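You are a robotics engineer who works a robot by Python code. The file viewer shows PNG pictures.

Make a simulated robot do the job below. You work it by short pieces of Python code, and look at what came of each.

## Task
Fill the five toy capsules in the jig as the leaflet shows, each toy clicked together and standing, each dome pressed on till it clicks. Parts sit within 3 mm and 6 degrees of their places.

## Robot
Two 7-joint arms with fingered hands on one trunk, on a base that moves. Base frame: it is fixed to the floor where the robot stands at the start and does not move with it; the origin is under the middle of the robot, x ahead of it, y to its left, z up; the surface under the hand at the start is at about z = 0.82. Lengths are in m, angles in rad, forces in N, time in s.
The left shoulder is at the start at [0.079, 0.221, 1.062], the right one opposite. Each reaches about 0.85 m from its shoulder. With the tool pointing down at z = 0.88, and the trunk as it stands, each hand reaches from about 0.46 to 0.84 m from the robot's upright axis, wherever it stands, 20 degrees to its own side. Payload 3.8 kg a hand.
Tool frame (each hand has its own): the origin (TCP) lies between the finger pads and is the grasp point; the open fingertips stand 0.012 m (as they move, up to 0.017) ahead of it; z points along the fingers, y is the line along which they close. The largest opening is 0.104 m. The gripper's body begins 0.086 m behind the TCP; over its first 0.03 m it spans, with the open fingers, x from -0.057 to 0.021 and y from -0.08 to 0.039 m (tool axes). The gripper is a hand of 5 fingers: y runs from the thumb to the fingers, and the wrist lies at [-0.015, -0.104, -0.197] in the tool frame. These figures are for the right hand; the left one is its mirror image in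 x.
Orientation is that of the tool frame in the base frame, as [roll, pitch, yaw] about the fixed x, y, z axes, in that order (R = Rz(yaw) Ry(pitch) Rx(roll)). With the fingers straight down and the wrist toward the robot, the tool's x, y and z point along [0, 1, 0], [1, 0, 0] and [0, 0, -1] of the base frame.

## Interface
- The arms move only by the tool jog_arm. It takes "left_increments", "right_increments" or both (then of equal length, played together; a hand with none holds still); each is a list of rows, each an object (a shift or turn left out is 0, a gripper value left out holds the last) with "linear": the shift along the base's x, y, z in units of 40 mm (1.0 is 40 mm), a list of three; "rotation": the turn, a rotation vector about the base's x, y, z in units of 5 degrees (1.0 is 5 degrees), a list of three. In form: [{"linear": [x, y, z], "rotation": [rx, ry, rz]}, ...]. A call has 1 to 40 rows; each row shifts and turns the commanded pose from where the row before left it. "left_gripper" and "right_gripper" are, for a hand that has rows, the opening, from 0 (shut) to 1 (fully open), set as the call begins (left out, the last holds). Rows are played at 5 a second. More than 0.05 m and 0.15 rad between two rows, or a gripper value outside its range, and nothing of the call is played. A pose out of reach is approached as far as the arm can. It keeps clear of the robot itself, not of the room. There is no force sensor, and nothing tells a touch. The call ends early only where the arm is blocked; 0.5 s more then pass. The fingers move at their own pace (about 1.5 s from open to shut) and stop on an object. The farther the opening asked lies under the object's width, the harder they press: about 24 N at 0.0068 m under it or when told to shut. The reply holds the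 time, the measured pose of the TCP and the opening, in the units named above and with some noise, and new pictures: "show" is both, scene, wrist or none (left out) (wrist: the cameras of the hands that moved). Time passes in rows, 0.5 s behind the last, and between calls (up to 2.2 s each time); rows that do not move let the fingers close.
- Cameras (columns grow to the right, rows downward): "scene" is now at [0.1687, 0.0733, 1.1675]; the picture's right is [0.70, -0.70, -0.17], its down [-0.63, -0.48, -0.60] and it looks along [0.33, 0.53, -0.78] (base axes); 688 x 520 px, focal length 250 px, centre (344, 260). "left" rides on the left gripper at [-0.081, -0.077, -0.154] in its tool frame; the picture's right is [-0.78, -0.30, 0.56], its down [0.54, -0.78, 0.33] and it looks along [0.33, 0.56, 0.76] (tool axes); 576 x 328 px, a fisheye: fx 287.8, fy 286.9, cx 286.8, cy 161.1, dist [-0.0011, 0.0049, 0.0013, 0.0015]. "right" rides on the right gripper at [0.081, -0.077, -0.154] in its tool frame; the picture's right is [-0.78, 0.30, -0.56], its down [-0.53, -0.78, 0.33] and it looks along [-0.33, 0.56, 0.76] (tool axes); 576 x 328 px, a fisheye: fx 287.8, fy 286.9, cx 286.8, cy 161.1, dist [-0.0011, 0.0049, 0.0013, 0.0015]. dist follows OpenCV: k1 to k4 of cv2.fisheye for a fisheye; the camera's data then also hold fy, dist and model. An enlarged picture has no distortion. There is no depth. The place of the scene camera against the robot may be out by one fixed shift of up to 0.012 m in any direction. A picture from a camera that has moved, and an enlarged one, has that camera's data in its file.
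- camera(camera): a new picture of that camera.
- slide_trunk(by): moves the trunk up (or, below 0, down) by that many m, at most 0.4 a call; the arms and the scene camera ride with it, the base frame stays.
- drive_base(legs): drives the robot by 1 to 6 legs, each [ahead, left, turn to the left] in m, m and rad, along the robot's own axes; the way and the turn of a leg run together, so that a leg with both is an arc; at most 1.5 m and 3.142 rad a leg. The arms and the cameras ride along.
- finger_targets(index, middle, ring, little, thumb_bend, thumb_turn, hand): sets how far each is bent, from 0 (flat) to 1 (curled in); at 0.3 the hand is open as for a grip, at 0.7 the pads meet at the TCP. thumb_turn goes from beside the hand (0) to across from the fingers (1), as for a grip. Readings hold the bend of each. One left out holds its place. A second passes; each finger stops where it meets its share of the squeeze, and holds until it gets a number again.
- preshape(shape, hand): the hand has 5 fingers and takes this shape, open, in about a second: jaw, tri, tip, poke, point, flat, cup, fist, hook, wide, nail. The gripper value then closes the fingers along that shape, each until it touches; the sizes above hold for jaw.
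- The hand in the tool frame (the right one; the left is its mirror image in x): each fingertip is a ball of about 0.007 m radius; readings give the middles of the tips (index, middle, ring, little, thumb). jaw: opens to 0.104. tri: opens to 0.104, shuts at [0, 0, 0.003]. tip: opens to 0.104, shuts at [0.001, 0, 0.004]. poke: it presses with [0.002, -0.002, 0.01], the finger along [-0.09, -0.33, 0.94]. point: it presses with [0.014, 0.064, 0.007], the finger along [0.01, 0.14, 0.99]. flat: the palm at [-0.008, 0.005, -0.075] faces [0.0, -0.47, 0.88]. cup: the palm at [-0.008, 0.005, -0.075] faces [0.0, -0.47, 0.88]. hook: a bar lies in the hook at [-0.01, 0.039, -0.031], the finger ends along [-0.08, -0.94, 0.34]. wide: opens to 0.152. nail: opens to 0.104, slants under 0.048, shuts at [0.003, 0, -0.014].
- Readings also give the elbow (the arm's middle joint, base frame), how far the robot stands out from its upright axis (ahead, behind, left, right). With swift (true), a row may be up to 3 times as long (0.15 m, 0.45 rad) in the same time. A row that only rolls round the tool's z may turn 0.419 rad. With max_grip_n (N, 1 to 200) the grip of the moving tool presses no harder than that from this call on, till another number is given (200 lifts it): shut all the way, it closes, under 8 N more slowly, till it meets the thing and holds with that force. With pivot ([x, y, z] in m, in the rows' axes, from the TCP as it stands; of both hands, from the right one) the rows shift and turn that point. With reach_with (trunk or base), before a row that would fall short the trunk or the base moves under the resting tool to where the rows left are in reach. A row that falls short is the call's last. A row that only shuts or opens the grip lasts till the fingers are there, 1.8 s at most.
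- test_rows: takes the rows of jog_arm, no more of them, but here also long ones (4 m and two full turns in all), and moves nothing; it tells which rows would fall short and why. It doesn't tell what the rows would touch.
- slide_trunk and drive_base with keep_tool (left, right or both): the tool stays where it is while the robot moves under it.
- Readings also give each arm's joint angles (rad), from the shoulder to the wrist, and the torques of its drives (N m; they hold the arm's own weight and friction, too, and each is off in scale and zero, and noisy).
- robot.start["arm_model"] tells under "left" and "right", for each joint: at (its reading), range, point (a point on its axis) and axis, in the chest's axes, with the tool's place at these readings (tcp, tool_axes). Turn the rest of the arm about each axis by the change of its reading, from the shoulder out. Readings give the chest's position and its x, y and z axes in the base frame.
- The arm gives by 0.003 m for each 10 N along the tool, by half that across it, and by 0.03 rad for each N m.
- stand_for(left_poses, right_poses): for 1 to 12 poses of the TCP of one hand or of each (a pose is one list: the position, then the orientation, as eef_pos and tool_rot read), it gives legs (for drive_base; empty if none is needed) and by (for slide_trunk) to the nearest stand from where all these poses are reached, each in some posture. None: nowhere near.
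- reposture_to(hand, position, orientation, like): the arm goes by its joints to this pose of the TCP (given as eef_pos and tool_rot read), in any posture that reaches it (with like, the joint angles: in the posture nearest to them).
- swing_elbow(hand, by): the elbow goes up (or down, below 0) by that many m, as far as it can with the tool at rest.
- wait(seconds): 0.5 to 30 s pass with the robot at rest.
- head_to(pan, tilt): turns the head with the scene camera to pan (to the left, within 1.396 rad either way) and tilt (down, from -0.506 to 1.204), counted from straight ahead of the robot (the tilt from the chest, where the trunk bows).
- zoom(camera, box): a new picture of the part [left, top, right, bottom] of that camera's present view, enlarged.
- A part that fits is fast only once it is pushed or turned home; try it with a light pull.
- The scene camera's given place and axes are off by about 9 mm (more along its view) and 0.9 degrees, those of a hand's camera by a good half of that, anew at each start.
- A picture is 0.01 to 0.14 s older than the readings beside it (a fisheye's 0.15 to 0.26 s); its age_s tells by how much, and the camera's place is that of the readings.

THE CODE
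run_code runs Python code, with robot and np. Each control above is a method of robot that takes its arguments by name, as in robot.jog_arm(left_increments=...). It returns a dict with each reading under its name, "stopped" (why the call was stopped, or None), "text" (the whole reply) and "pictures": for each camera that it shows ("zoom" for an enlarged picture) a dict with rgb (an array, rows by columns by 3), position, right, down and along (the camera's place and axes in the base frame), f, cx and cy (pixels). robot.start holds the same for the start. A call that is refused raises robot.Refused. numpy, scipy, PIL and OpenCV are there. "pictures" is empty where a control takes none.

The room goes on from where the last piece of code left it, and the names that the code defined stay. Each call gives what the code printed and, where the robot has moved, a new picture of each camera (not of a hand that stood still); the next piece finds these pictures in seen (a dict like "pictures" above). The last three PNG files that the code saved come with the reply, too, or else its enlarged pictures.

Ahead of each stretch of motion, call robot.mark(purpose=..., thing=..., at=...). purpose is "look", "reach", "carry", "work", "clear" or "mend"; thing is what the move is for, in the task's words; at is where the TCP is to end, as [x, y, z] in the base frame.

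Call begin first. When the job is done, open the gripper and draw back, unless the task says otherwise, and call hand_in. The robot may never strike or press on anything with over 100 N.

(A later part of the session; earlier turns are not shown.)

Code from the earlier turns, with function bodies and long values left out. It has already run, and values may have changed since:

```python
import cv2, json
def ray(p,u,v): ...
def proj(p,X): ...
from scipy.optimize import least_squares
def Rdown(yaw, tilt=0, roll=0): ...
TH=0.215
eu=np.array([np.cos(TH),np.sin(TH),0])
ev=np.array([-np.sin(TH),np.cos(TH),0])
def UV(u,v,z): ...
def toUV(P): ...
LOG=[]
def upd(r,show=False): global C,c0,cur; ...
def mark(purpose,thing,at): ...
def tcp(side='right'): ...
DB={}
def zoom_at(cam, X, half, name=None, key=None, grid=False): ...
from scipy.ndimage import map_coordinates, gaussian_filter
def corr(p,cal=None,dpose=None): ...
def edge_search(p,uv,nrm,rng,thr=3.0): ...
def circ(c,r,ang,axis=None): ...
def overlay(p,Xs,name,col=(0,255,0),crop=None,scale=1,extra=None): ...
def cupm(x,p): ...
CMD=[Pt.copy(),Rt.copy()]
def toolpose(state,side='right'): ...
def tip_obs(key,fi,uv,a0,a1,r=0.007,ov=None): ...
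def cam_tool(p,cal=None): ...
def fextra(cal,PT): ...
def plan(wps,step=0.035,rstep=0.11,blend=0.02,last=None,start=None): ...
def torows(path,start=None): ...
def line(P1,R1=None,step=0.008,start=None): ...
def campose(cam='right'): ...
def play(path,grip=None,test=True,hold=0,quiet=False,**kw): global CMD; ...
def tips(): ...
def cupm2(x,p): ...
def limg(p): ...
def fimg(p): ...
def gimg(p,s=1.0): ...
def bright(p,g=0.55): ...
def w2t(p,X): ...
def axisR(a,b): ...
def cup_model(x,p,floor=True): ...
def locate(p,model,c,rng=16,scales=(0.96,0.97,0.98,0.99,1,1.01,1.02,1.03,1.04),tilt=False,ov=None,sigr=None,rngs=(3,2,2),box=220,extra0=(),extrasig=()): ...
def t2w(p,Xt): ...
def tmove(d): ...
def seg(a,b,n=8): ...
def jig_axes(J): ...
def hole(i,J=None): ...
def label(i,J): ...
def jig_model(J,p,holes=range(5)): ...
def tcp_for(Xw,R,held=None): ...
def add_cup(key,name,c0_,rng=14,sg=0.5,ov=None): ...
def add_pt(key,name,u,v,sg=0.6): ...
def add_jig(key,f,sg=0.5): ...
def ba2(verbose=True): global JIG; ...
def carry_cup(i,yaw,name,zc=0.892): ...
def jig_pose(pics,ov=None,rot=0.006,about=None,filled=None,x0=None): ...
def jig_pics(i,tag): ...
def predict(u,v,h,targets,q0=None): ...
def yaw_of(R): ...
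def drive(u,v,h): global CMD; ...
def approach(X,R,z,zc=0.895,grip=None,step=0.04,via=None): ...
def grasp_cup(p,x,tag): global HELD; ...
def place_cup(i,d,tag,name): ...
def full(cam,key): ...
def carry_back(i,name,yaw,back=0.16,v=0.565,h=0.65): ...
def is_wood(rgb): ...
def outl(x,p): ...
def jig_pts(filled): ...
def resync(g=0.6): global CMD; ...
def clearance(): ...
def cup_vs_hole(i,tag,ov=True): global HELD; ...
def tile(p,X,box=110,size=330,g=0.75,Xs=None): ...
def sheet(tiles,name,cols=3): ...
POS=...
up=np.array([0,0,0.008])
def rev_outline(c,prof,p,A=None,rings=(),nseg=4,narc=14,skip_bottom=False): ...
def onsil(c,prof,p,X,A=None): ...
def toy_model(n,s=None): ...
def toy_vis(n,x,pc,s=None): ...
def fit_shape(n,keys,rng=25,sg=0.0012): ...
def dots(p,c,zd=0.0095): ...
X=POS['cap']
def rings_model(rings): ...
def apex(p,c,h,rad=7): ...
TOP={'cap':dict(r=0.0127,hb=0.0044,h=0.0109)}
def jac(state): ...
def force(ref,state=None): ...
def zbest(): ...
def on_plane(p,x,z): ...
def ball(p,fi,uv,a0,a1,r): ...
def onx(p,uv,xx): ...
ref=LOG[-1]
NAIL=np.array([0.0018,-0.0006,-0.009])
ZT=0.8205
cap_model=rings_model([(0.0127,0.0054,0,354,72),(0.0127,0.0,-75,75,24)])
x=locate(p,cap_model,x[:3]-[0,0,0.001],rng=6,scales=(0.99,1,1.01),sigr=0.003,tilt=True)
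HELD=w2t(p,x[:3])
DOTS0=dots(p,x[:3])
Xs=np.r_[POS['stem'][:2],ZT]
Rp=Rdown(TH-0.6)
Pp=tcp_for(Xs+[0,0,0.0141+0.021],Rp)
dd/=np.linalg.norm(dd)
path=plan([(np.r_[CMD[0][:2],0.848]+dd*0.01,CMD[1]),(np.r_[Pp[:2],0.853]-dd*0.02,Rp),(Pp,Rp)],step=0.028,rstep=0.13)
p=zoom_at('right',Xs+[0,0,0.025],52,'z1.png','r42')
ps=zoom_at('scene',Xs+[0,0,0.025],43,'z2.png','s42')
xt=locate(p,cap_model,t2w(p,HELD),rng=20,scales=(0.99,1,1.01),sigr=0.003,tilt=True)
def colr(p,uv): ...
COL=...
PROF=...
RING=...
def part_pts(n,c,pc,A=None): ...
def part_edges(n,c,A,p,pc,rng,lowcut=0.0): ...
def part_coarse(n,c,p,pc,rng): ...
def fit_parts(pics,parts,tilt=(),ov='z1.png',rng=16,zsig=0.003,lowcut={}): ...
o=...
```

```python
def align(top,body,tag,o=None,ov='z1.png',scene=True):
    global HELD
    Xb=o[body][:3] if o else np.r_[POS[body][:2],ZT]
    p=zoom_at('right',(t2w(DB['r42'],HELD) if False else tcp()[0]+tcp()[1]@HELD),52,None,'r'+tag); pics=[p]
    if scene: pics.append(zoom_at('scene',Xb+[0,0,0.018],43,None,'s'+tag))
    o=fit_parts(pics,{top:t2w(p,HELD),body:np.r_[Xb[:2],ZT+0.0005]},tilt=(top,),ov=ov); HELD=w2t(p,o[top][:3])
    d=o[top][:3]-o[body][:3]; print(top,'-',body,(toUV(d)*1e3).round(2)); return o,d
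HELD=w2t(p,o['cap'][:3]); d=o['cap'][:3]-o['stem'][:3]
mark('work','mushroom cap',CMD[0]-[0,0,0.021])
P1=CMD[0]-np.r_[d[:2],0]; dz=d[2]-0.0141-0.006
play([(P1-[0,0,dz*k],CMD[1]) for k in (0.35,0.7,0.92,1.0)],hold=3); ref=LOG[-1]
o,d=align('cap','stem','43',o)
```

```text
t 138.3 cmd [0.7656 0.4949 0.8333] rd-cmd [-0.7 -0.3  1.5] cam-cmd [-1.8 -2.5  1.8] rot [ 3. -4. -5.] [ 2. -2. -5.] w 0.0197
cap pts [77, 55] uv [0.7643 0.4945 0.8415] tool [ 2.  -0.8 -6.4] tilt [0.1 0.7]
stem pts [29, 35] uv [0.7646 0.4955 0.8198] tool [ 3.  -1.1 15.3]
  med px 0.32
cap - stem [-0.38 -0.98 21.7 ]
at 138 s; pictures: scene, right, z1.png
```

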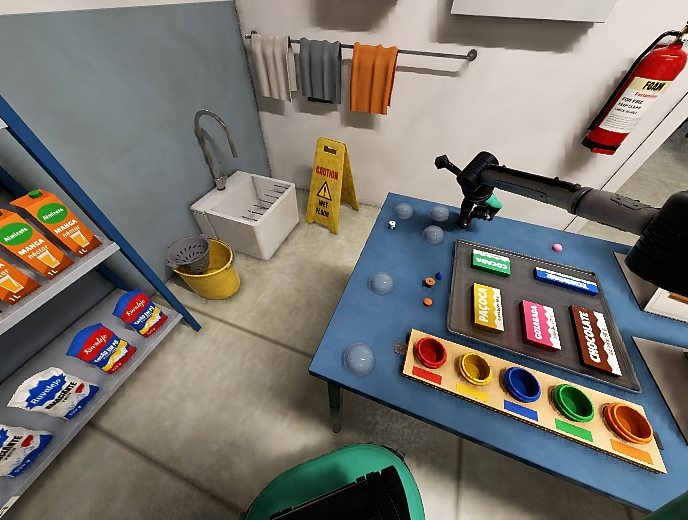

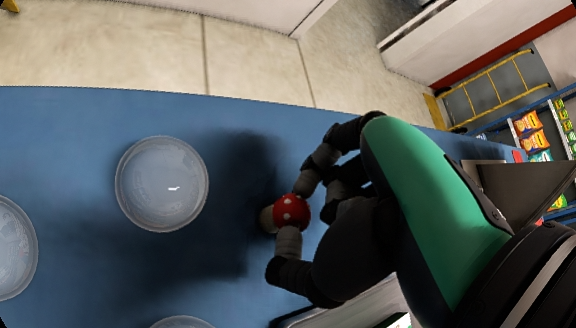

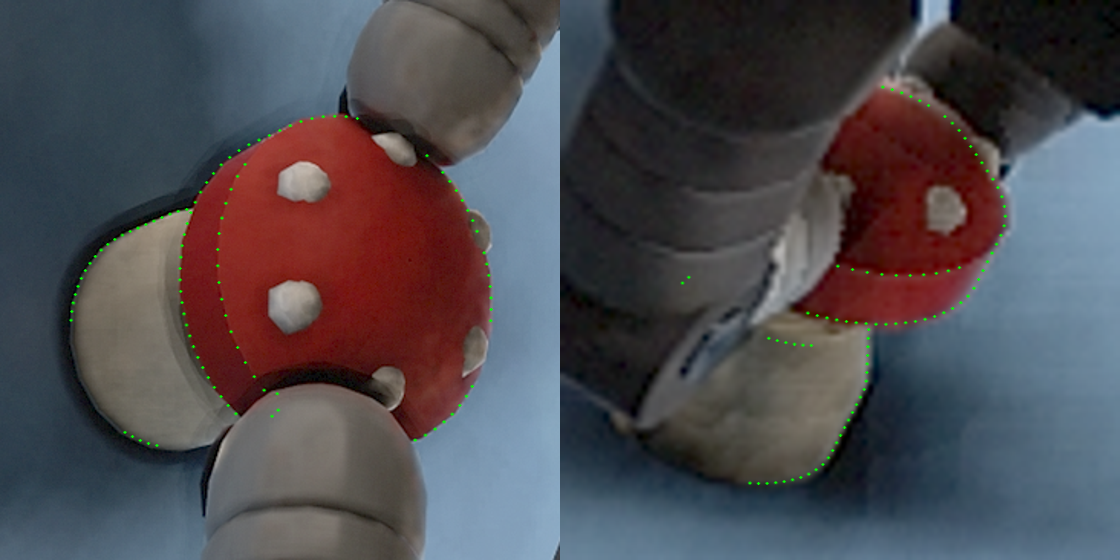

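```python
SHF={'stem':([9.3,9.4,7.2,7.1,14.1],lambda s:[(s[0],0),(s[1],s[2]),(s[3],s[4])],lambda s:[(s[3],s[4],-85,85,30)]),
     'cap':([12.7,5.4,8.1,10.2],lambda s:[(s[0],0),(s[0],s[1]),(s[2],s[3]),(4.8,11.7)],lambda s:[(s[0],s[1],-80,80,30)]),
     'nose':([8.3,5.6,5.8,11,14.8],lambda s:[(s[0],0),(s[0],s[1]),(s[2],s[3]),(1.4,s[4])],lambda s:[]),
     'rocket':([8.6,14.7],lambda s:[(s[0],0),(s[0],s[1])],lambda s:[(s[0],s[1],-90,90,30)]),
     'otop':([8.4,7.7,11.5],lambda s:[(s[0],0),(s[0],s[1]),(1.5,s[2])],lambda s:[(s[0],s[1],-80,80,30)]),
     'pink':([10.6,6.6,8.3,11.4,4.9,13.4],lambda s:[(s[0],0),(s[0],s[1]),(s[2],s[3]),(s[4],s[5])],lambda s:[]),
     'cake':([7.4,10.4,15.5],lambda s:[(s[0],0),(s[1],s[2])],lambda s:[(s[1],s[2],-90,90,30)])}
SHV={n:np.array(v[0],float) for n,v in SHF.items()}
def setshape(n,s): SHV[n]=np.array(s); PROF[n]=SHF[n][1](s); RING[n]=SHF[n][2](s)
def refit(n,views,name='z1.png',sg=1.0):
    """views: (key, start position); the height of each view's part is held near its start"""
    pics=[DB[k] for k,_ in views]; pcs=[corr(p) for p in pics]; z0=[c[2] for _,c in views]
    cs=[]
    for (k,c),p,pc in zip(views,pics,pcs):
        q=part_coarse(n,np.array(c),p,pc,20 if p['cam']=='right' else 10)[0]; cs.append(on_plane(p,q,c[2]))
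    s0=SHV[n].copy(); s=s0.copy(); cs=np.array(cs); ns=len(s)
    for r_ in (4,3,3,2,2):
        setshape(n,s); pr=np.array(PROF[n])*1e-3; obs=[]
        for p,pc,c in zip(pics,pcs,cs):
            X,m,nn=part_edges(n,c,np.eye(3),p,pc,r_); t=np.interp(X[:,2],pr[:,1],np.arange(len(pr))); obs.append((t,np.arctan2(X[:,1],X[:,0]),m,nn))
        def res(x):
            pr=np.array(SHF[n][1](x[:ns]*1e3))*1e-3; o=[]; ii=np.arange(len(pr))
            for j,(t,a_,m,nn) in enumerate(obs):
                r=np.interp(t,ii,pr[:,0]); X=np.c_[r*np.cos(a_),r*np.sin(a_),np.interp(t,ii,pr[:,1])]+x[ns+3*j:ns+3*j+3]
                o.append(((proj(pcs[j],X)-m)*nn).sum(1)); o.append([(x[ns+3*j+2]-z0[j])/0.0003])
            return np.concatenate(o+[(x[:ns]*1e3-s0)/sg])
        x=least_squares(res,np.r_[s*1e-3,cs.ravel()],loss='cauchy',f_scale=0.8,x_scale=1e-3).x; s=x[:ns]*1e3; cs=x[ns:].reshape(-1,3)
    setshape(n,s); print(n,s.round(2),'med',np.median(np.abs(res(x))).round(2),'dz',((cs[:,2]-z0)*1e3).round(1),[len(o[0]) for o in obs])
    tl=[]
    for p,pc,c in zip(pics,pcs,cs):
        W=part_edges(n,c,np.eye(3),p,pc,2)[0]+c; uv=proj(pc,part_pts(n,c,pc)[0]+c); mid=(uv.max(0)+uv.min(0))/2; b=int(np.ptp(uv,axis=0).max()*0.6)+3
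        tl.append(cv2.resize(overlay(bright(p,0.6),W,None,crop=(int(mid[0]-b),int(mid[1]-b),int(mid[0]-b)+2*b,int(mid[1]-b)+2*b),scale=320/(2*b)),(320,320)))
    if name: sheet(tl,name,4)
    return cs
refit('stem',[(k,Xs) for k in ('r18_stem','r22_stem','r4_far','s18_far','r42','s42','r43','s2_far')],'z1.png')
Xc=UV(0.5965,0.581,ZT)
refit('cap',[(k,Xc) for k in ('r31_cap','r37_cap','r26_cap','s26_toys','r5_left')]+[('r41_cap',UV(.5967,.5817,.8296)),('r42',UV(.7655,.4976,.8565)),('s42',UV(.7655,.4976,.8565))],'z2.png')
for t,c in (('42',UV(.7655,.4976,.8565)),('43',o['cap'][:3])):
    oo=fit_parts([DB['r'+t],DB['s'+t]],{'cap':c,'stem':Xs},tilt=('cap',),ov='z3.png'); print('cap - stem',(toUV(oo['cap'][:3]-oo['stem'][:3])*1e3).round(2))
```

```text
stem [ 9.39  9.46  7.1   7.08 14.07] med 0.23 dz [-1.6 -0.2 -0.  -0.   0.6  0.   0.1 -0. ] [104, 117, 67, 96, 85, 85, 25, 36]
cap [12.6   5.41  7.83 10.55] med 0.36 dz [ 0.  -0.1  2.2 -0.   0.   1.   0.  -0. ] [93, 78, 93, 97, 60, 68, 75, 54]
cap pts [75, 54] uv [0.7655 0.4977 0.8567] tool [ 2.7 -1.1 -7.3] tilt [0. 1.]
stem pts [85, 83] uv [0.7662 0.4976 0.8216] tool [ 2.9 -0.6 27.7]
  med px 0.35
cap - stem [-0.67  0.1  35.05]
cap pts [76, 52] uv [0.7642 0.4951 0.8423] tool [ 2.5 -1.2 -7.3] tilt [-0.2  0.8]
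stem pts [38, 36] uv [0.7645 0.4959 0.8215] tool [ 3.2 -1.4 13.6]
  med px 0.29
cap - stem [-0.32 -0.81 20.83]
at 138 s; pictures: z1.png, z2.png, z3.png
```

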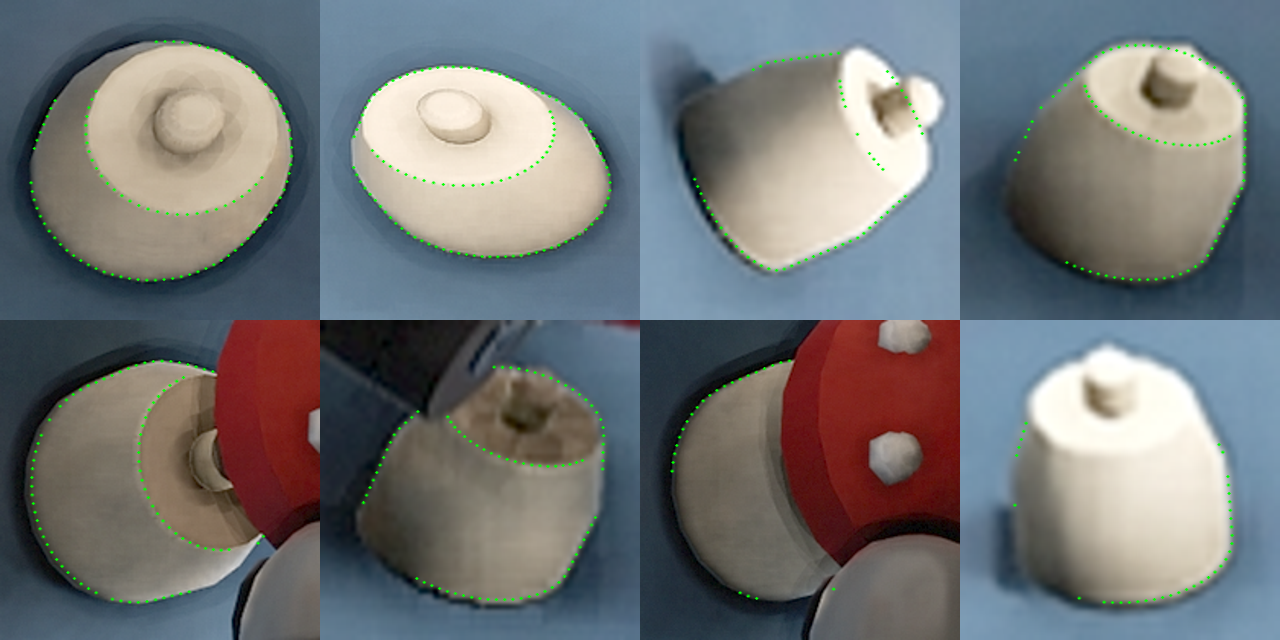

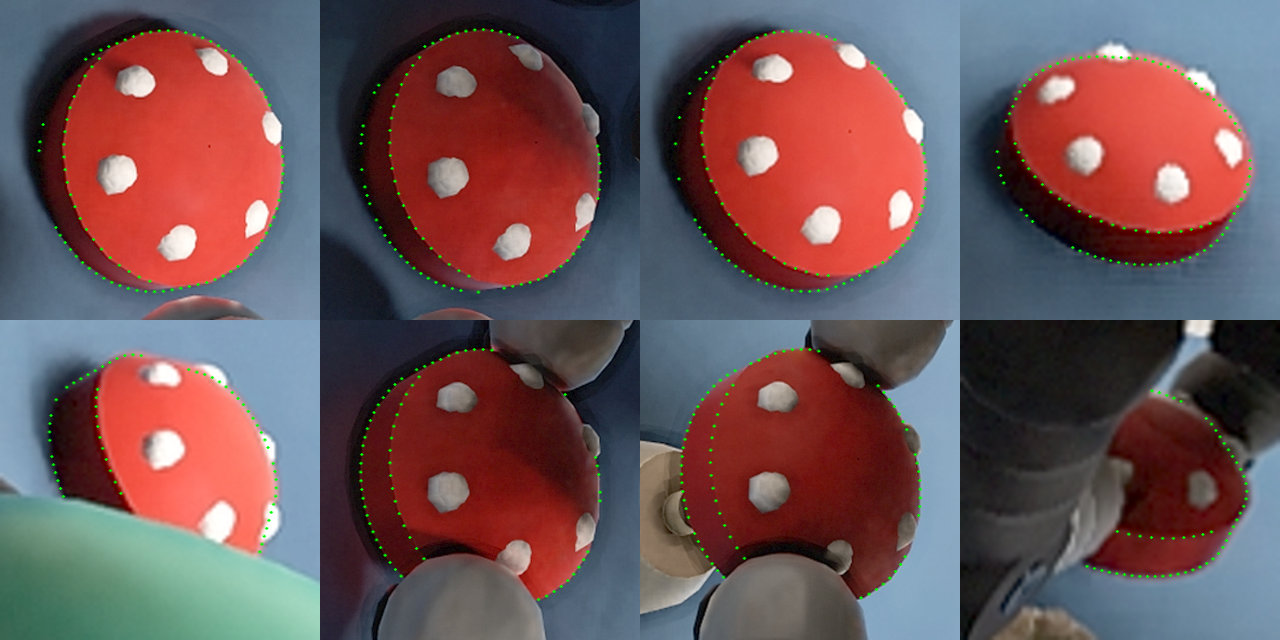

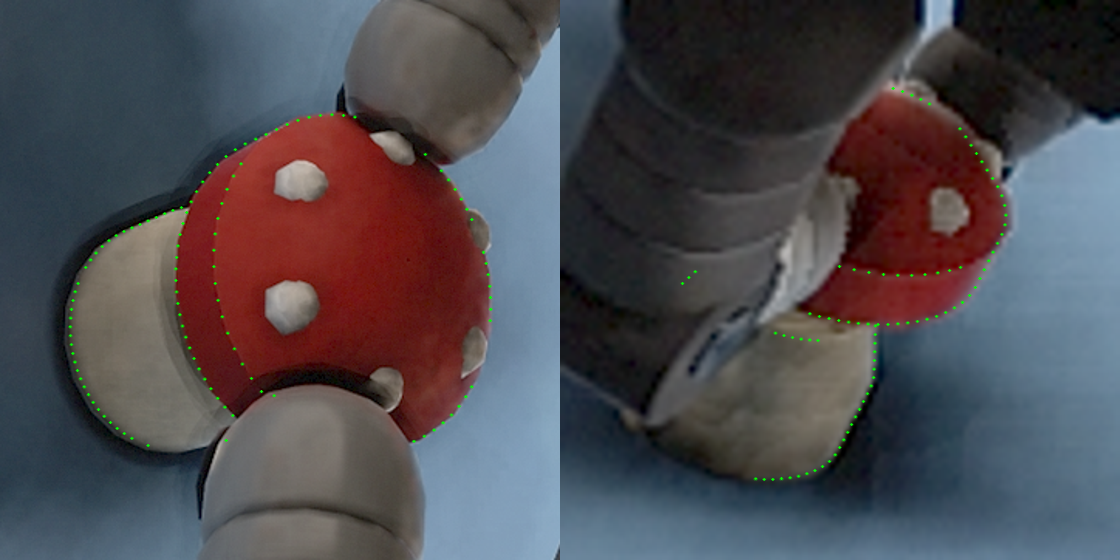

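```python
o=oo; d=o['cap'][:3]-o['stem'][:3]; HELD=w2t(DB['r43'],o['cap'][:3])
P1=CMD[0]-np.r_[d[:2],0.0015]
play([(P1,CMD[1])],hold=3); ref=LOG[-1]
o,d=align('cap','stem','44',o)
```

```text
t 139.2 cmd [0.766  0.4957 0.8318] rd-cmd [-0.4 -0.1  1.7] cam-cmd [-0.3  0.   0.9] rot [ 3. -4. -7.] [ 2. -4. -4.] w 0.0197
cap pts [77, 52] uv [0.766  0.4985 0.8401] tool [ 2.5 -1.3 -7.4] tilt [0.  0.7]
stem pts [32, 26] uv [0.7668 0.4976 0.8208] tool [ 2.1 -0.1 12. ]
  med px 0.26
cap - stem [-0.76  0.95 19.31]
at 139 s; pictures: scene, z1.png
```

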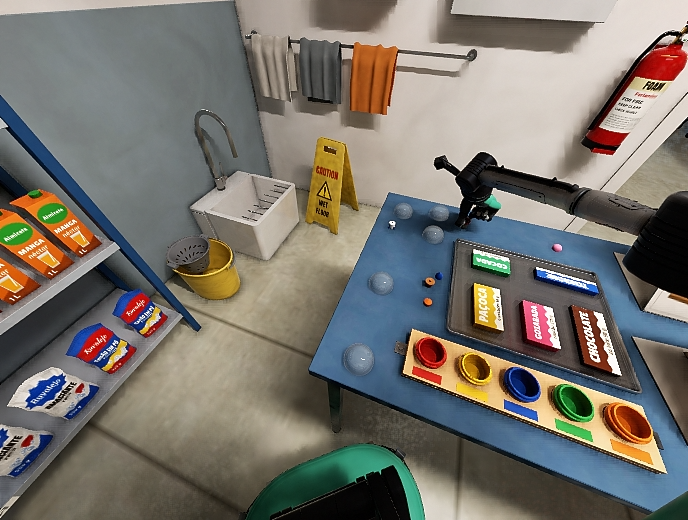

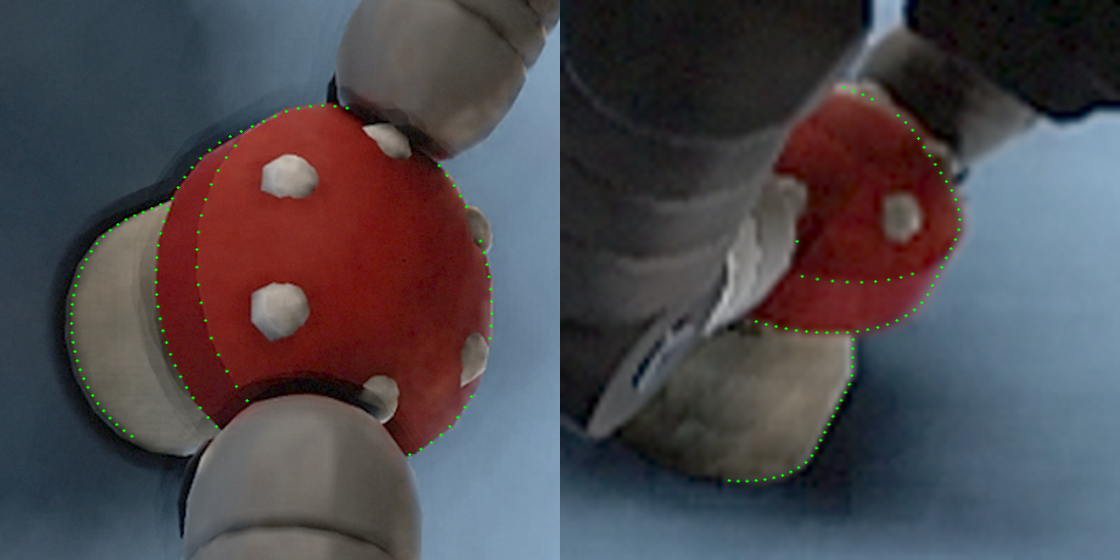

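```python
P1=CMD[0]-np.r_[d[:2],0]*0.8
play([(P1,CMD[1])],hold=3); print(cur['right_joint angles'])
o,d=align('cap','stem','45',o)
upd(robot.wait(seconds=0.6)); print(cur['right_joint angles']); ref=LOG[-1]
o,d=align('cap','stem','46',o)
```

```text
t 140.1 cmd [0.7666 0.4949 0.8318] rd-cmd [-1.7 -0.3  2.2] cam-cmd [-2.  -0.   0.6] rot [ 3. -4. -7.] [ 3. -1. -5.] w 0.0197
[1.255, 0.979, -1.405, 1.072, 0.78, -1.23, 1.569]
cap pts [75, 52] uv [0.765  0.4978 0.8399] tool [ 2.6 -1.3 -7.5] tilt [0.1 0.7]
stem pts [26, 29] uv [0.765  0.4983 0.8198] tool [ 2.9 -1.6 12.6]
  med px 0.34
cap - stem [ 0.06 -0.47 20.1 ]
[1.255, 0.979, -1.405, 1.072, 0.78, -1.229, 1.569]
cap pts [73, 51] uv [0.765  0.4981 0.8398] tool [ 2.8 -1.4 -7.7] tilt [0.4 0.6]
stem pts [24, 23] uv [0.7648 0.4985 0.8203] tool [ 2.9 -1.8 11.9]
  med px 0.3
cap - stem [ 0.21 -0.4  19.58]
at 141 s; pictures: scene, z1.png
```

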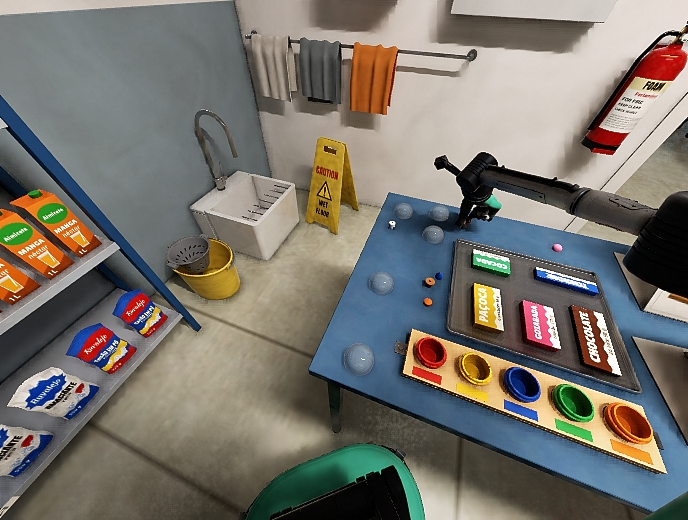

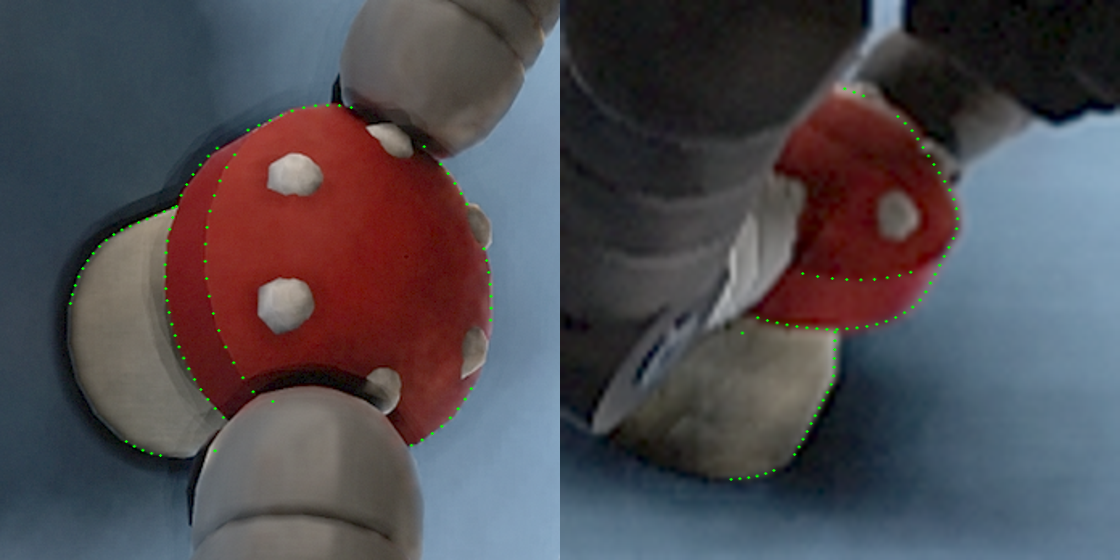

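```python
P1=CMD[0]+eu*(-0.0001)+ev*0.0002
play([(P1-[0,0,z],CMD[1]) for z in (0.0015,0.003,0.0045,0.006)],hold=2); force(ref); tips()
o,d=align('cap','stem','47',o)
```

```text
t 142.0 cmd [0.7665 0.4951 0.8258] rd-cmd [-0.6 -0.8  3.4] cam-cmd [-1.3 -0.2  2.8] rot [ 5. -5. -5.] [ 5. -3. -5.] w 0.0199
dtau [-1.82  0.67 -1.02 -0.26  0.43  0.01 -0.06] force on hand N [-0.3  0.4  4. ]
tips [[1.8, 16.8, -15.0], [-8.9, -3.1, -57.0], [1.5, -17.3, -15.5]] bend [0.72, 1.0, 1.0, 1.0, 0.5, 1.0]
cap pts [77, 50] uv [0.7655 0.4978 0.8366] tool [ 2.6 -1.4 -8. ] tilt [0.1 0.8]
stem pts [19, 17] uv [0.7651 0.4978 0.82  ] tool [ 2.3 -1.7  8.5]
  med px 0.4
cap - stem [ 0.38  0.03 16.57]
at 142 s; pictures: scene, right, z1.png
```

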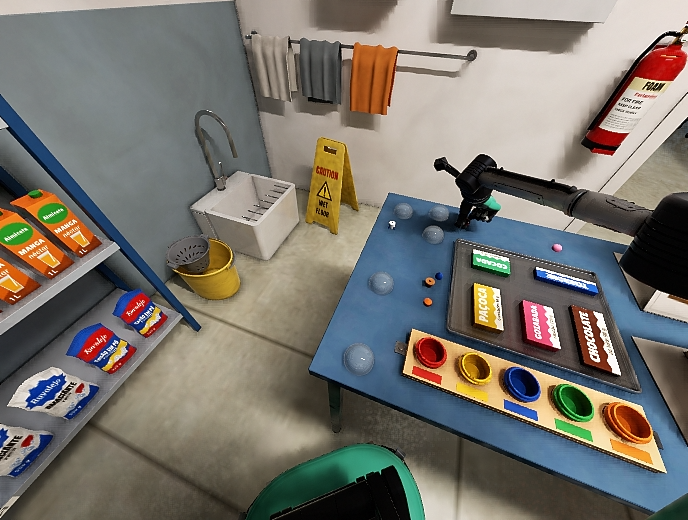

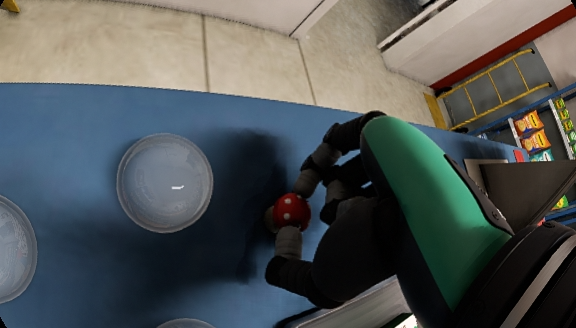

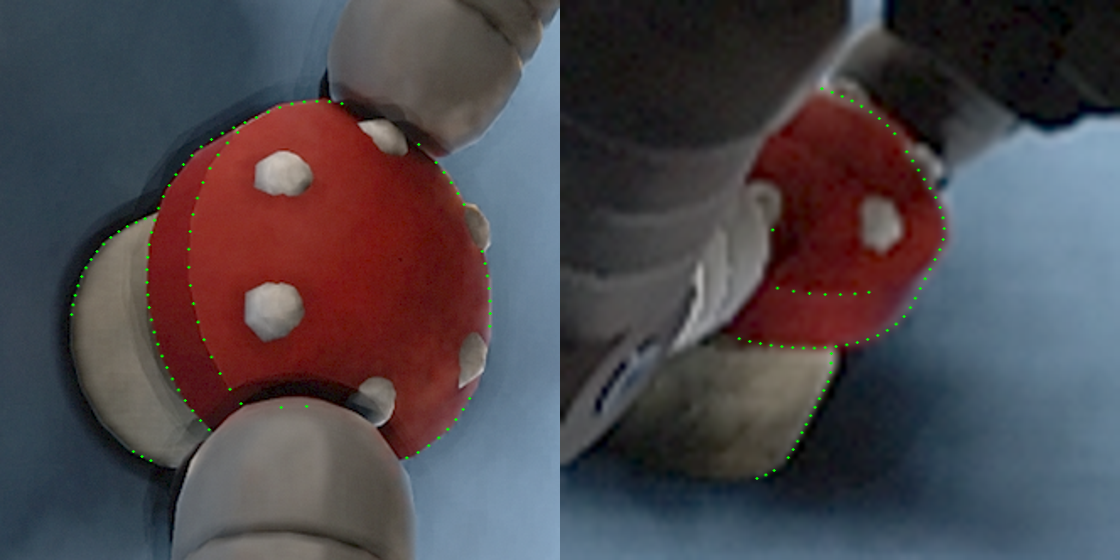

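```python
P1=CMD[0].copy()
play([(P1-[0,0,z],CMD[1]) for z in (0.0015,0.003)],hold=2); force(ref); tips()
o,d=align('cap','stem','48',o)
```

```text
t 142.9 cmd [0.7665 0.4951 0.8228] rd-cmd [-0.7  0.1  6.8] cam-cmd [-1.3 -0.3  5.2] rot [ 6. -5. -4.] [ 6. -5. -5.] w 0.0209
dtau [-3.39 -0.76 -2.07 -0.14  0.95  0.03 -0.06] force on hand N [-0.2 -0.4  7.9]
tips [[1.8, 16.8, -15.0], [-8.9, -3.1, -57.0], [1.5, -17.3, -15.5]] bend [0.72, 1.0, 1.0, 1.0, 0.5, 1.0]
cap pts [77, 53] uv [0.7655 0.4975 0.8364] tool [ 2.4 -1.3 -8.4] tilt [-0.7  1.1]
stem pts [30, 16] uv [0.7652 0.4971 0.8205] tool [ 1.8 -1.3  7.5]
  med px 0.35
cap - stem [ 0.26  0.45 15.93]
at 143 s; pictures: scene, z1.png
```

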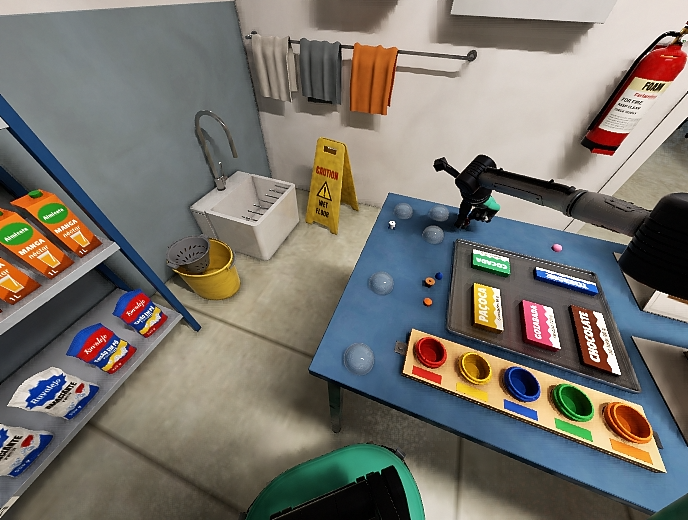

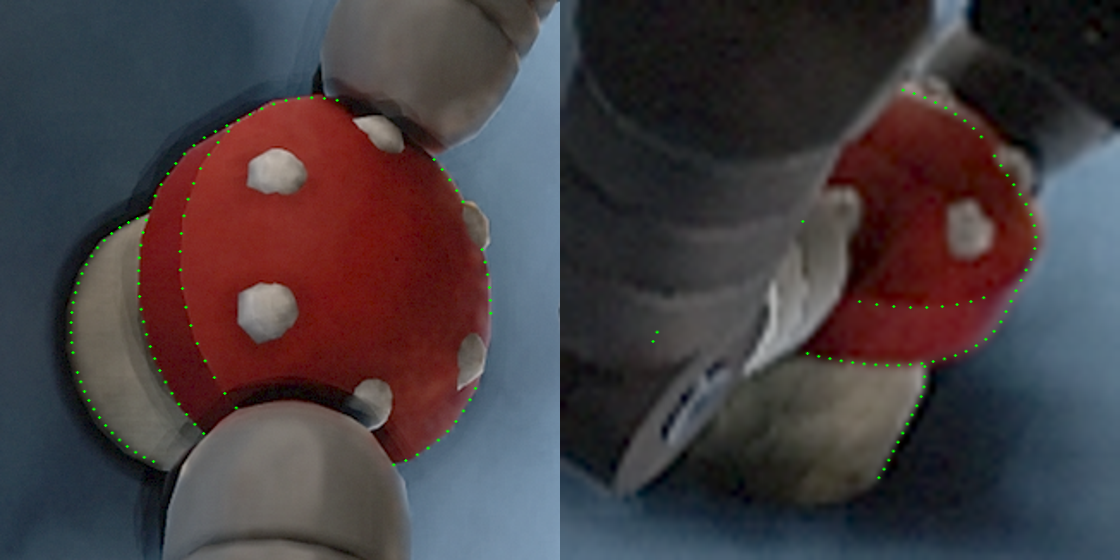

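```python
def gap(top,body,o,p):
    """height of the top over the body's foot if both share one axis"""
    pc=corr(p); c=o[top][:3]; n=axisR(*o[top][3:5])[:,2]*0+np.array([0,0,1.]); oo=pc['position']; d=o[body][:3]-oo; t=np.dot((c-oo)[:2],d[:2])/np.dot(d[:2],d[:2])
    g=(c-(oo+t*d))[2]; print('coaxial gap mm',round((g-PROF[body][-1][1]*1e-3)*1e3,2)); return g
gap('cap','stem',o,DB['r48'])
P1=CMD[0].copy()
play([(P1-[0,0,z],CMD[1]) for z in (0.0015,0.003)],hold=2,grip=0.0,max_grip_n=7); force(ref); tips()
o,d=align('cap','stem','49',o); gap('cap','stem',o,DB['r49'])
```

```text
coaxial gap mm 1.24
t 143.9 cmd [0.7665 0.4951 0.8198] rd-cmd [-0.5  0.2  5.5] cam-cmd [-0.9 -0.3  6.1] rot [ 6. -5. -4.] [ 7. -6. -5.] w 0.021
dtau [-4.41 -0.67 -2.93 -0.28  1.04  0.04 -0.04] force on hand N [-1.1 -0.2 10.4]
tips [[2.6, 17.1, -15.4], [-9.3, -2.9, -58.2], [1.5, -17.3, -15.5]] bend [0.73, 1.0, 1.0, 1.0, 0.5, 1.0]
cap pts [71, 48] uv [0.7657 0.4977 0.8356] tool [ 2.5 -1.6 -9.7] tilt [-0.5  0.9]
stem pts [30, 6] uv [0.7656 0.4999 0.8251] tool [ 4.1 -2.9  0.8]
  med px 0.45
cap - stem [ 0.14 -2.15 10.52]
coaxial gap mm -0.32
at 144 s; pictures: scene, z1.png
```

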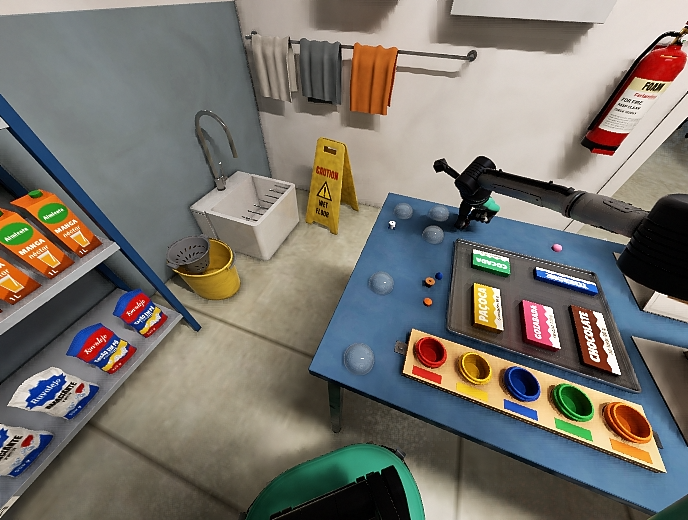

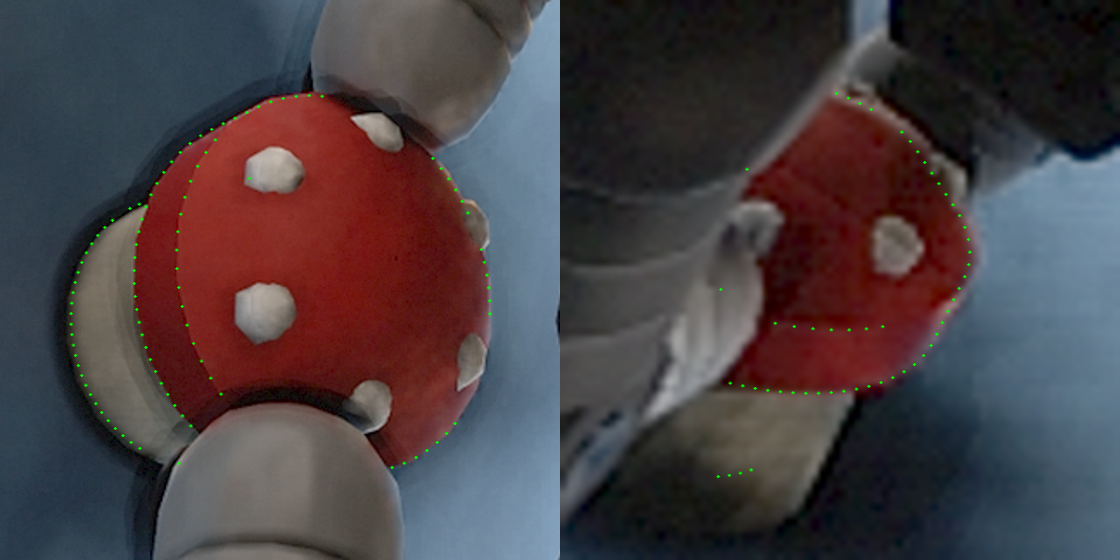

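```python
P1=CMD[0].copy()
play([(P1+[0,0,z],CMD[1]) for z in (0.004,0.009,0.014,0.017)],hold=2,grip=0.0,max_grip_n=5); force(ref); tips()
p=zoom_at('right',tcp()[0]+tcp()[1]@HELD,52,None,'r50'); ps=zoom_at('scene',Xs+[0,0,0.025],43,'z2.png','s50')
c=t2w(p,HELD); o=fit_parts([p,ps],{'cap':c,'stem':c-[0,0,0.0141]},tilt=('cap',)); gap('cap','stem',o,p); HELD=w2t(p,o['cap'][:3])
```

```text
t 145.3 cmd [0.7665 0.4951 0.8368] rd-cmd [-1.2  0.5  2.4] cam-cmd [-0.5 -0.4  0.8] rot [ 3. -2. -6.] [ 2. -4. -7.] w 0.019
dtau [ 0.18 -0.04  0.09 -0.41  0.06  0.08 -0.07] force on hand N [0.  0.1 0.4]
tips [[2.6, 17.2, -13.8], [-9.0, -3.4, -56.9], [1.5, -17.3, -15.5]] bend [0.72, 1.0, 1.0, 1.0, 0.5, 1.0]
cap pts [74, 44] uv [0.7663 0.4989 0.8464] tool [ 3.6 -2.  -8.8] tilt [3.2 3. ]
stem pts [19, 25] uv [0.7657 0.4996 0.8308] tool [ 3.7 -3.   6.7]
  med px 0.39
coaxial gap mm 2.56
at 146 s; pictures: scene, right, z2.png, z1.png
```

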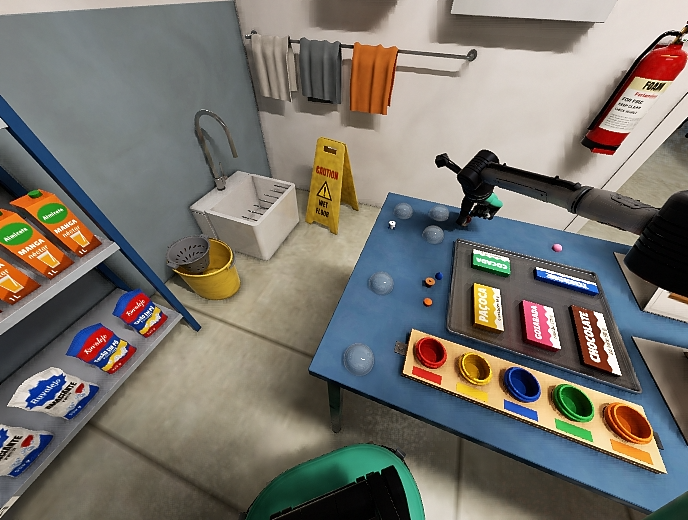

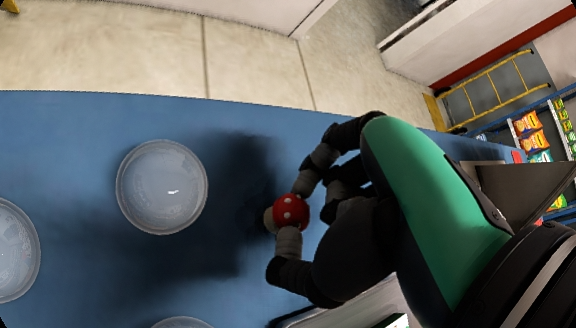

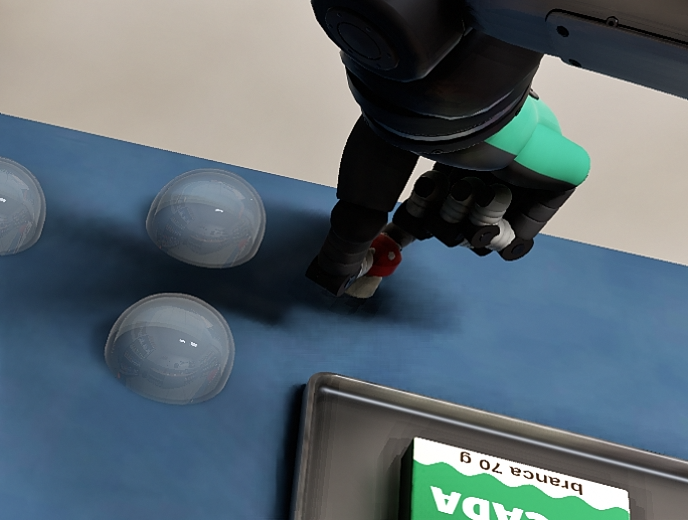

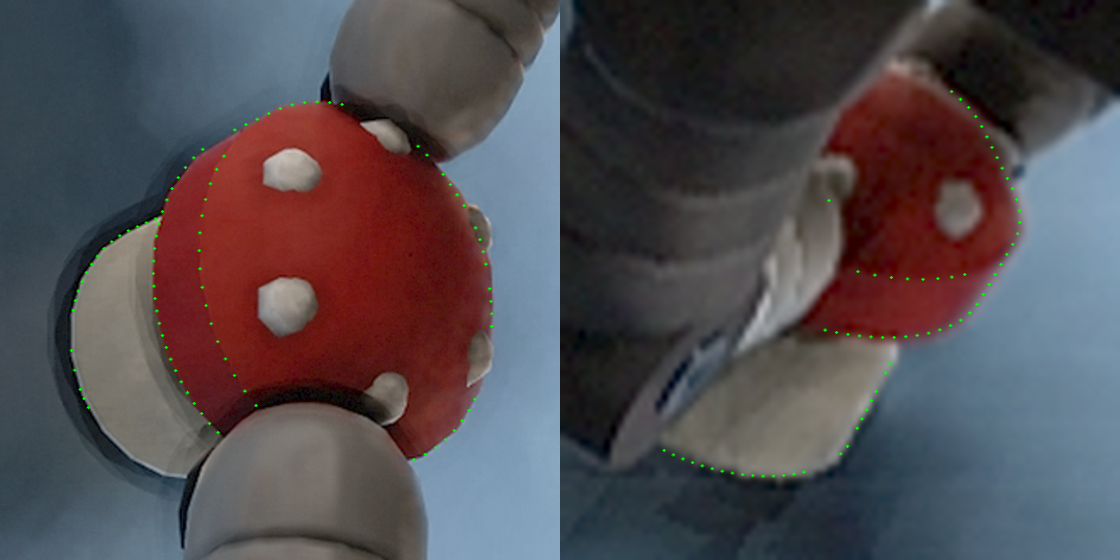

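```python
APEX={'cap':0.0119,'nose':0.0148,'otop':0.0115,'pink':0.0136}
def fit_toy(pics,top,body,c,t0=(0,0),g0=0.0,gsig=0.003,ov='z1.png',use_apex=True,rng=14,zsig=0.003):
    pcs=[corr(p) for p in pics]; hb=PROF[body][-1][1]*1e-3
    cs=[part_coarse(top,np.array(c),p,pc,rng if p['cam']=='right' else 9)[0] for p,pc in zip(pics,pcs)]
    x=np.r_[cs[0],t0,g0,np.ravel([q-cs[0] for q in cs[1:]])]; x0=x.copy()
    def pose(x,n,j):
        A=axisR(*x[3:5]); return x[:3]+(x[3+3*j:6+3*j] if j else 0)-(A[:,2]*(hb+x[5]) if n==body else 0),A
    ap=None
    for it,r_ in enumerate((7,5,4,3,2,2)):
        obs={(n,j):part_edges(n,*pose(x,n,j),pics[j],pcs[j],r_ if (n==body and j==0) else min(r_,4)) for n in (top,body) for j in range(len(pics))}
        if use_apex and top in APEX and pics[0]['cam']=='right':
            cc,A=pose(x,top,0); ap=apex(pics[0],cc+A[:,2]*APEX[top],0,9)
            if ap[2]<5: ap=None
        def res(x,pr=True):
            o=[]
            for (n,j),(X,m,nn) in obs.items():
                cc,A=pose(x,n,j)
                if len(X): o.append(((proj(pcs[j],X@A.T+cc)-m)*nn).sum(1))
            if pr:
                o.append(np.r_[(x[2]-c[2])/zsig*2,(x[3:5]-t0)/0.08,(x[5]-g0)/gsig,(x[6:]-x0[6:])/0.004])
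                if ap is not None: cc,A=pose(x,top,0); e=proj(pcs[0],cc+A[:,2]*APEX[top])[0]-ap[:2]; o+= [e]*6
            return np.concatenate(o)
        x=least_squares(res,x,loss='cauchy' if it>1 else 'soft_l1',f_scale=0.8,x_scale=1e-3).x
    n_=axisR(*x[3:5])[:,2]
    print(top,'uv',toUV(x[:3]),'tool',(w2t(pics[0],x[:3])*1e3).round(1) if pics[0]['cam']=='right' else '','lean uv deg',np.degrees(toUV(n_)[:2]).round(1),'gap mm',round(x[5]*1e3,2),'pts',[len(v[0]) for v in obs.values()],'med',np.median(np.abs(res(x,False))).round(2),'apex',None if ap is None else np.round(ap,1))
    if ov:
        tl=[]
        for j,(p,pc) in enumerate(zip(pics,pcs)):
            W=np.vstack([obs[n,j][0]@pose(x,n,j)[1].T+pose(x,n,j)[0] for n in (top,body)]); uv=proj(pc,W); mid=(uv.max(0)+uv.min(0))/2; b=int(np.ptp(uv,axis=0).max()*0.65)+5
            tl.append(cv2.resize(overlay(bright(p,0.55),W,None,crop=(int(mid[0]-b),int(mid[1]-b),int(mid[0]-b)+2*b,int(mid[1]-b)+2*b),scale=560/(2*b)),(560,560)))
        sheet(tl,ov,len(tl))
    return x
COL['stem']=lambda c:(c[:,0]>1.05*c[:,2])&(c[:,0]<1.6*c[:,1])&(c[:,0]>25)
for t,g in (('47',0.0024),('48',0.0012),('49',0),('50',0.001)):
    p=DB['r'+t]; x=fit_toy([p,DB['s'+t]],'cap','stem',t2w(p,[0.0026,-0.0015,-0.0087]),g0=g,t0=(0.05,0.05) if t=='50' else (0,0))
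```

```text
cap uv [0.7654 0.4979 0.8368] tool [ 2.6 -1.5 -8.2] lean uv deg [ 1.4 -0.3] gap mm 2.29 pts [76, 51, 20, 21] med 0.41 apex [341.5 279.5   8.8]
cap uv [0.7655 0.4974 0.8363] tool [ 2.3 -1.2 -8.3] lean uv deg [1.3 0.7] gap mm 1.4 pts [76, 53, 31, 17] med 0.36 apex [343.5 278.5   7.8]
cap uv [0.7658 0.4981 0.836 ] tool [  2.8  -1.7 -10.1] lean uv deg [ 0.3 -0.1] gap mm -0.14 pts [74, 51, 30, 15] med 0.47 apex [355.5 272.5  10.8]
cap uv [0.7663 0.4988 0.8462] tool [ 3.5 -2.  -8.6] lean uv deg [ 2.9 -3.4] gap mm 1.65 pts [77, 47, 29, 40] med 0.35 apex [329.5 263.5   6.9]
at 146 s; pictures: z1.png
```

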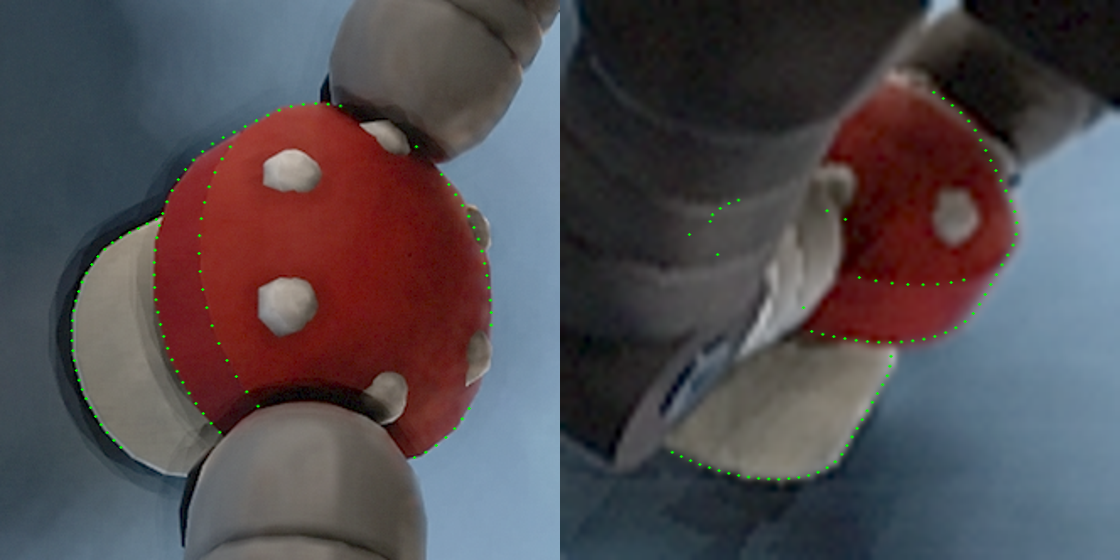

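```python
ref2=LOG[-1]; HELD=w2t(DB['r50'],x[:3])
P1=CMD[0].copy()
play([(P1-[0,0,z],CMD[1]) for z in (0.005,0.009,0.012)],hold=2); force(ref)
def toy_now(top,body,tag,g0=0.0,t0=(0,0),ov='z1.png',scene=True):
    global HELD
    c=tcp()[0]+tcp()[1]@HELD; pics=[zoom_at('right',c,52,None,'r'+tag)]
    if scene: pics.append(zoom_at('scene',c,43,None,'s'+tag))
    x=fit_toy(pics,top,body,t2w(pics[0],HELD),g0=g0,t0=t0,ov=ov); HELD=w2t(pics[0],x[:3]); return x
x=toy_now('cap','stem','51',g0=0.001,ov='z2.png')
P1=CMD[0].copy()
play([(P1-[0,0,z],CMD[1]) for z in (0.001,0.003,0.005,0.007,0.009)],hold=2,grip=0.0,max_grip_n=15); force(ref); tips()
x=toy_now('cap','stem','52',g0=0.0)
```

```text
t 146.7 cmd [0.7665 0.4951 0.8248] rd-cmd [-1.8  0.3  3.5] cam-cmd [-1.4 -1.1  3.2] rot [ 5. -5. -6.] [ 5. -4. -5.] w 0.0191
dtau [-1.58  0.18 -1.07  0.19  0.56  0.02  0.02] force on hand N [-0.2 -0.4  3.8]
cap uv [0.7654 0.4978 0.8366] tool [ 3.3 -1.9 -8.6] lean uv deg [ 2.4 -1.4] gap mm 1.3 pts [78, 46, 32, 26] med 0.42 apex [356.5 265.5  10.4]
t 148.2 cmd [0.7665 0.4951 0.8158] rd-cmd [ 0.3 -1.1  9.7] cam-cmd [-0.4 -0.6  9.6] rot [  7. -14.  -8.] [  8. -12.  -6.] w 0.0198
dtau [-6.86 -1.93 -4.03  0.2   1.95 -0.04 -0.16] force on hand N [ 1.  -1.  14.8]
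tips [[3.5, 16.5, -13.8], [-8.9, -2.5, -56.9], [2.0, -17.1, -16.3]] bend [0.73, 1.0, 1.0, 1.0, 0.5, 1.0]
cap uv [0.7666 0.4987 0.8371] tool [  4.1  -1.8 -11.9] lean uv deg [ 6.9 -2.8] gap mm 1.51 pts [71, 43, 31, 22] med 0.4 apex [350.5 257.5   7.2]
at 148 s; pictures: scene, right, z2.png, z1.png
```

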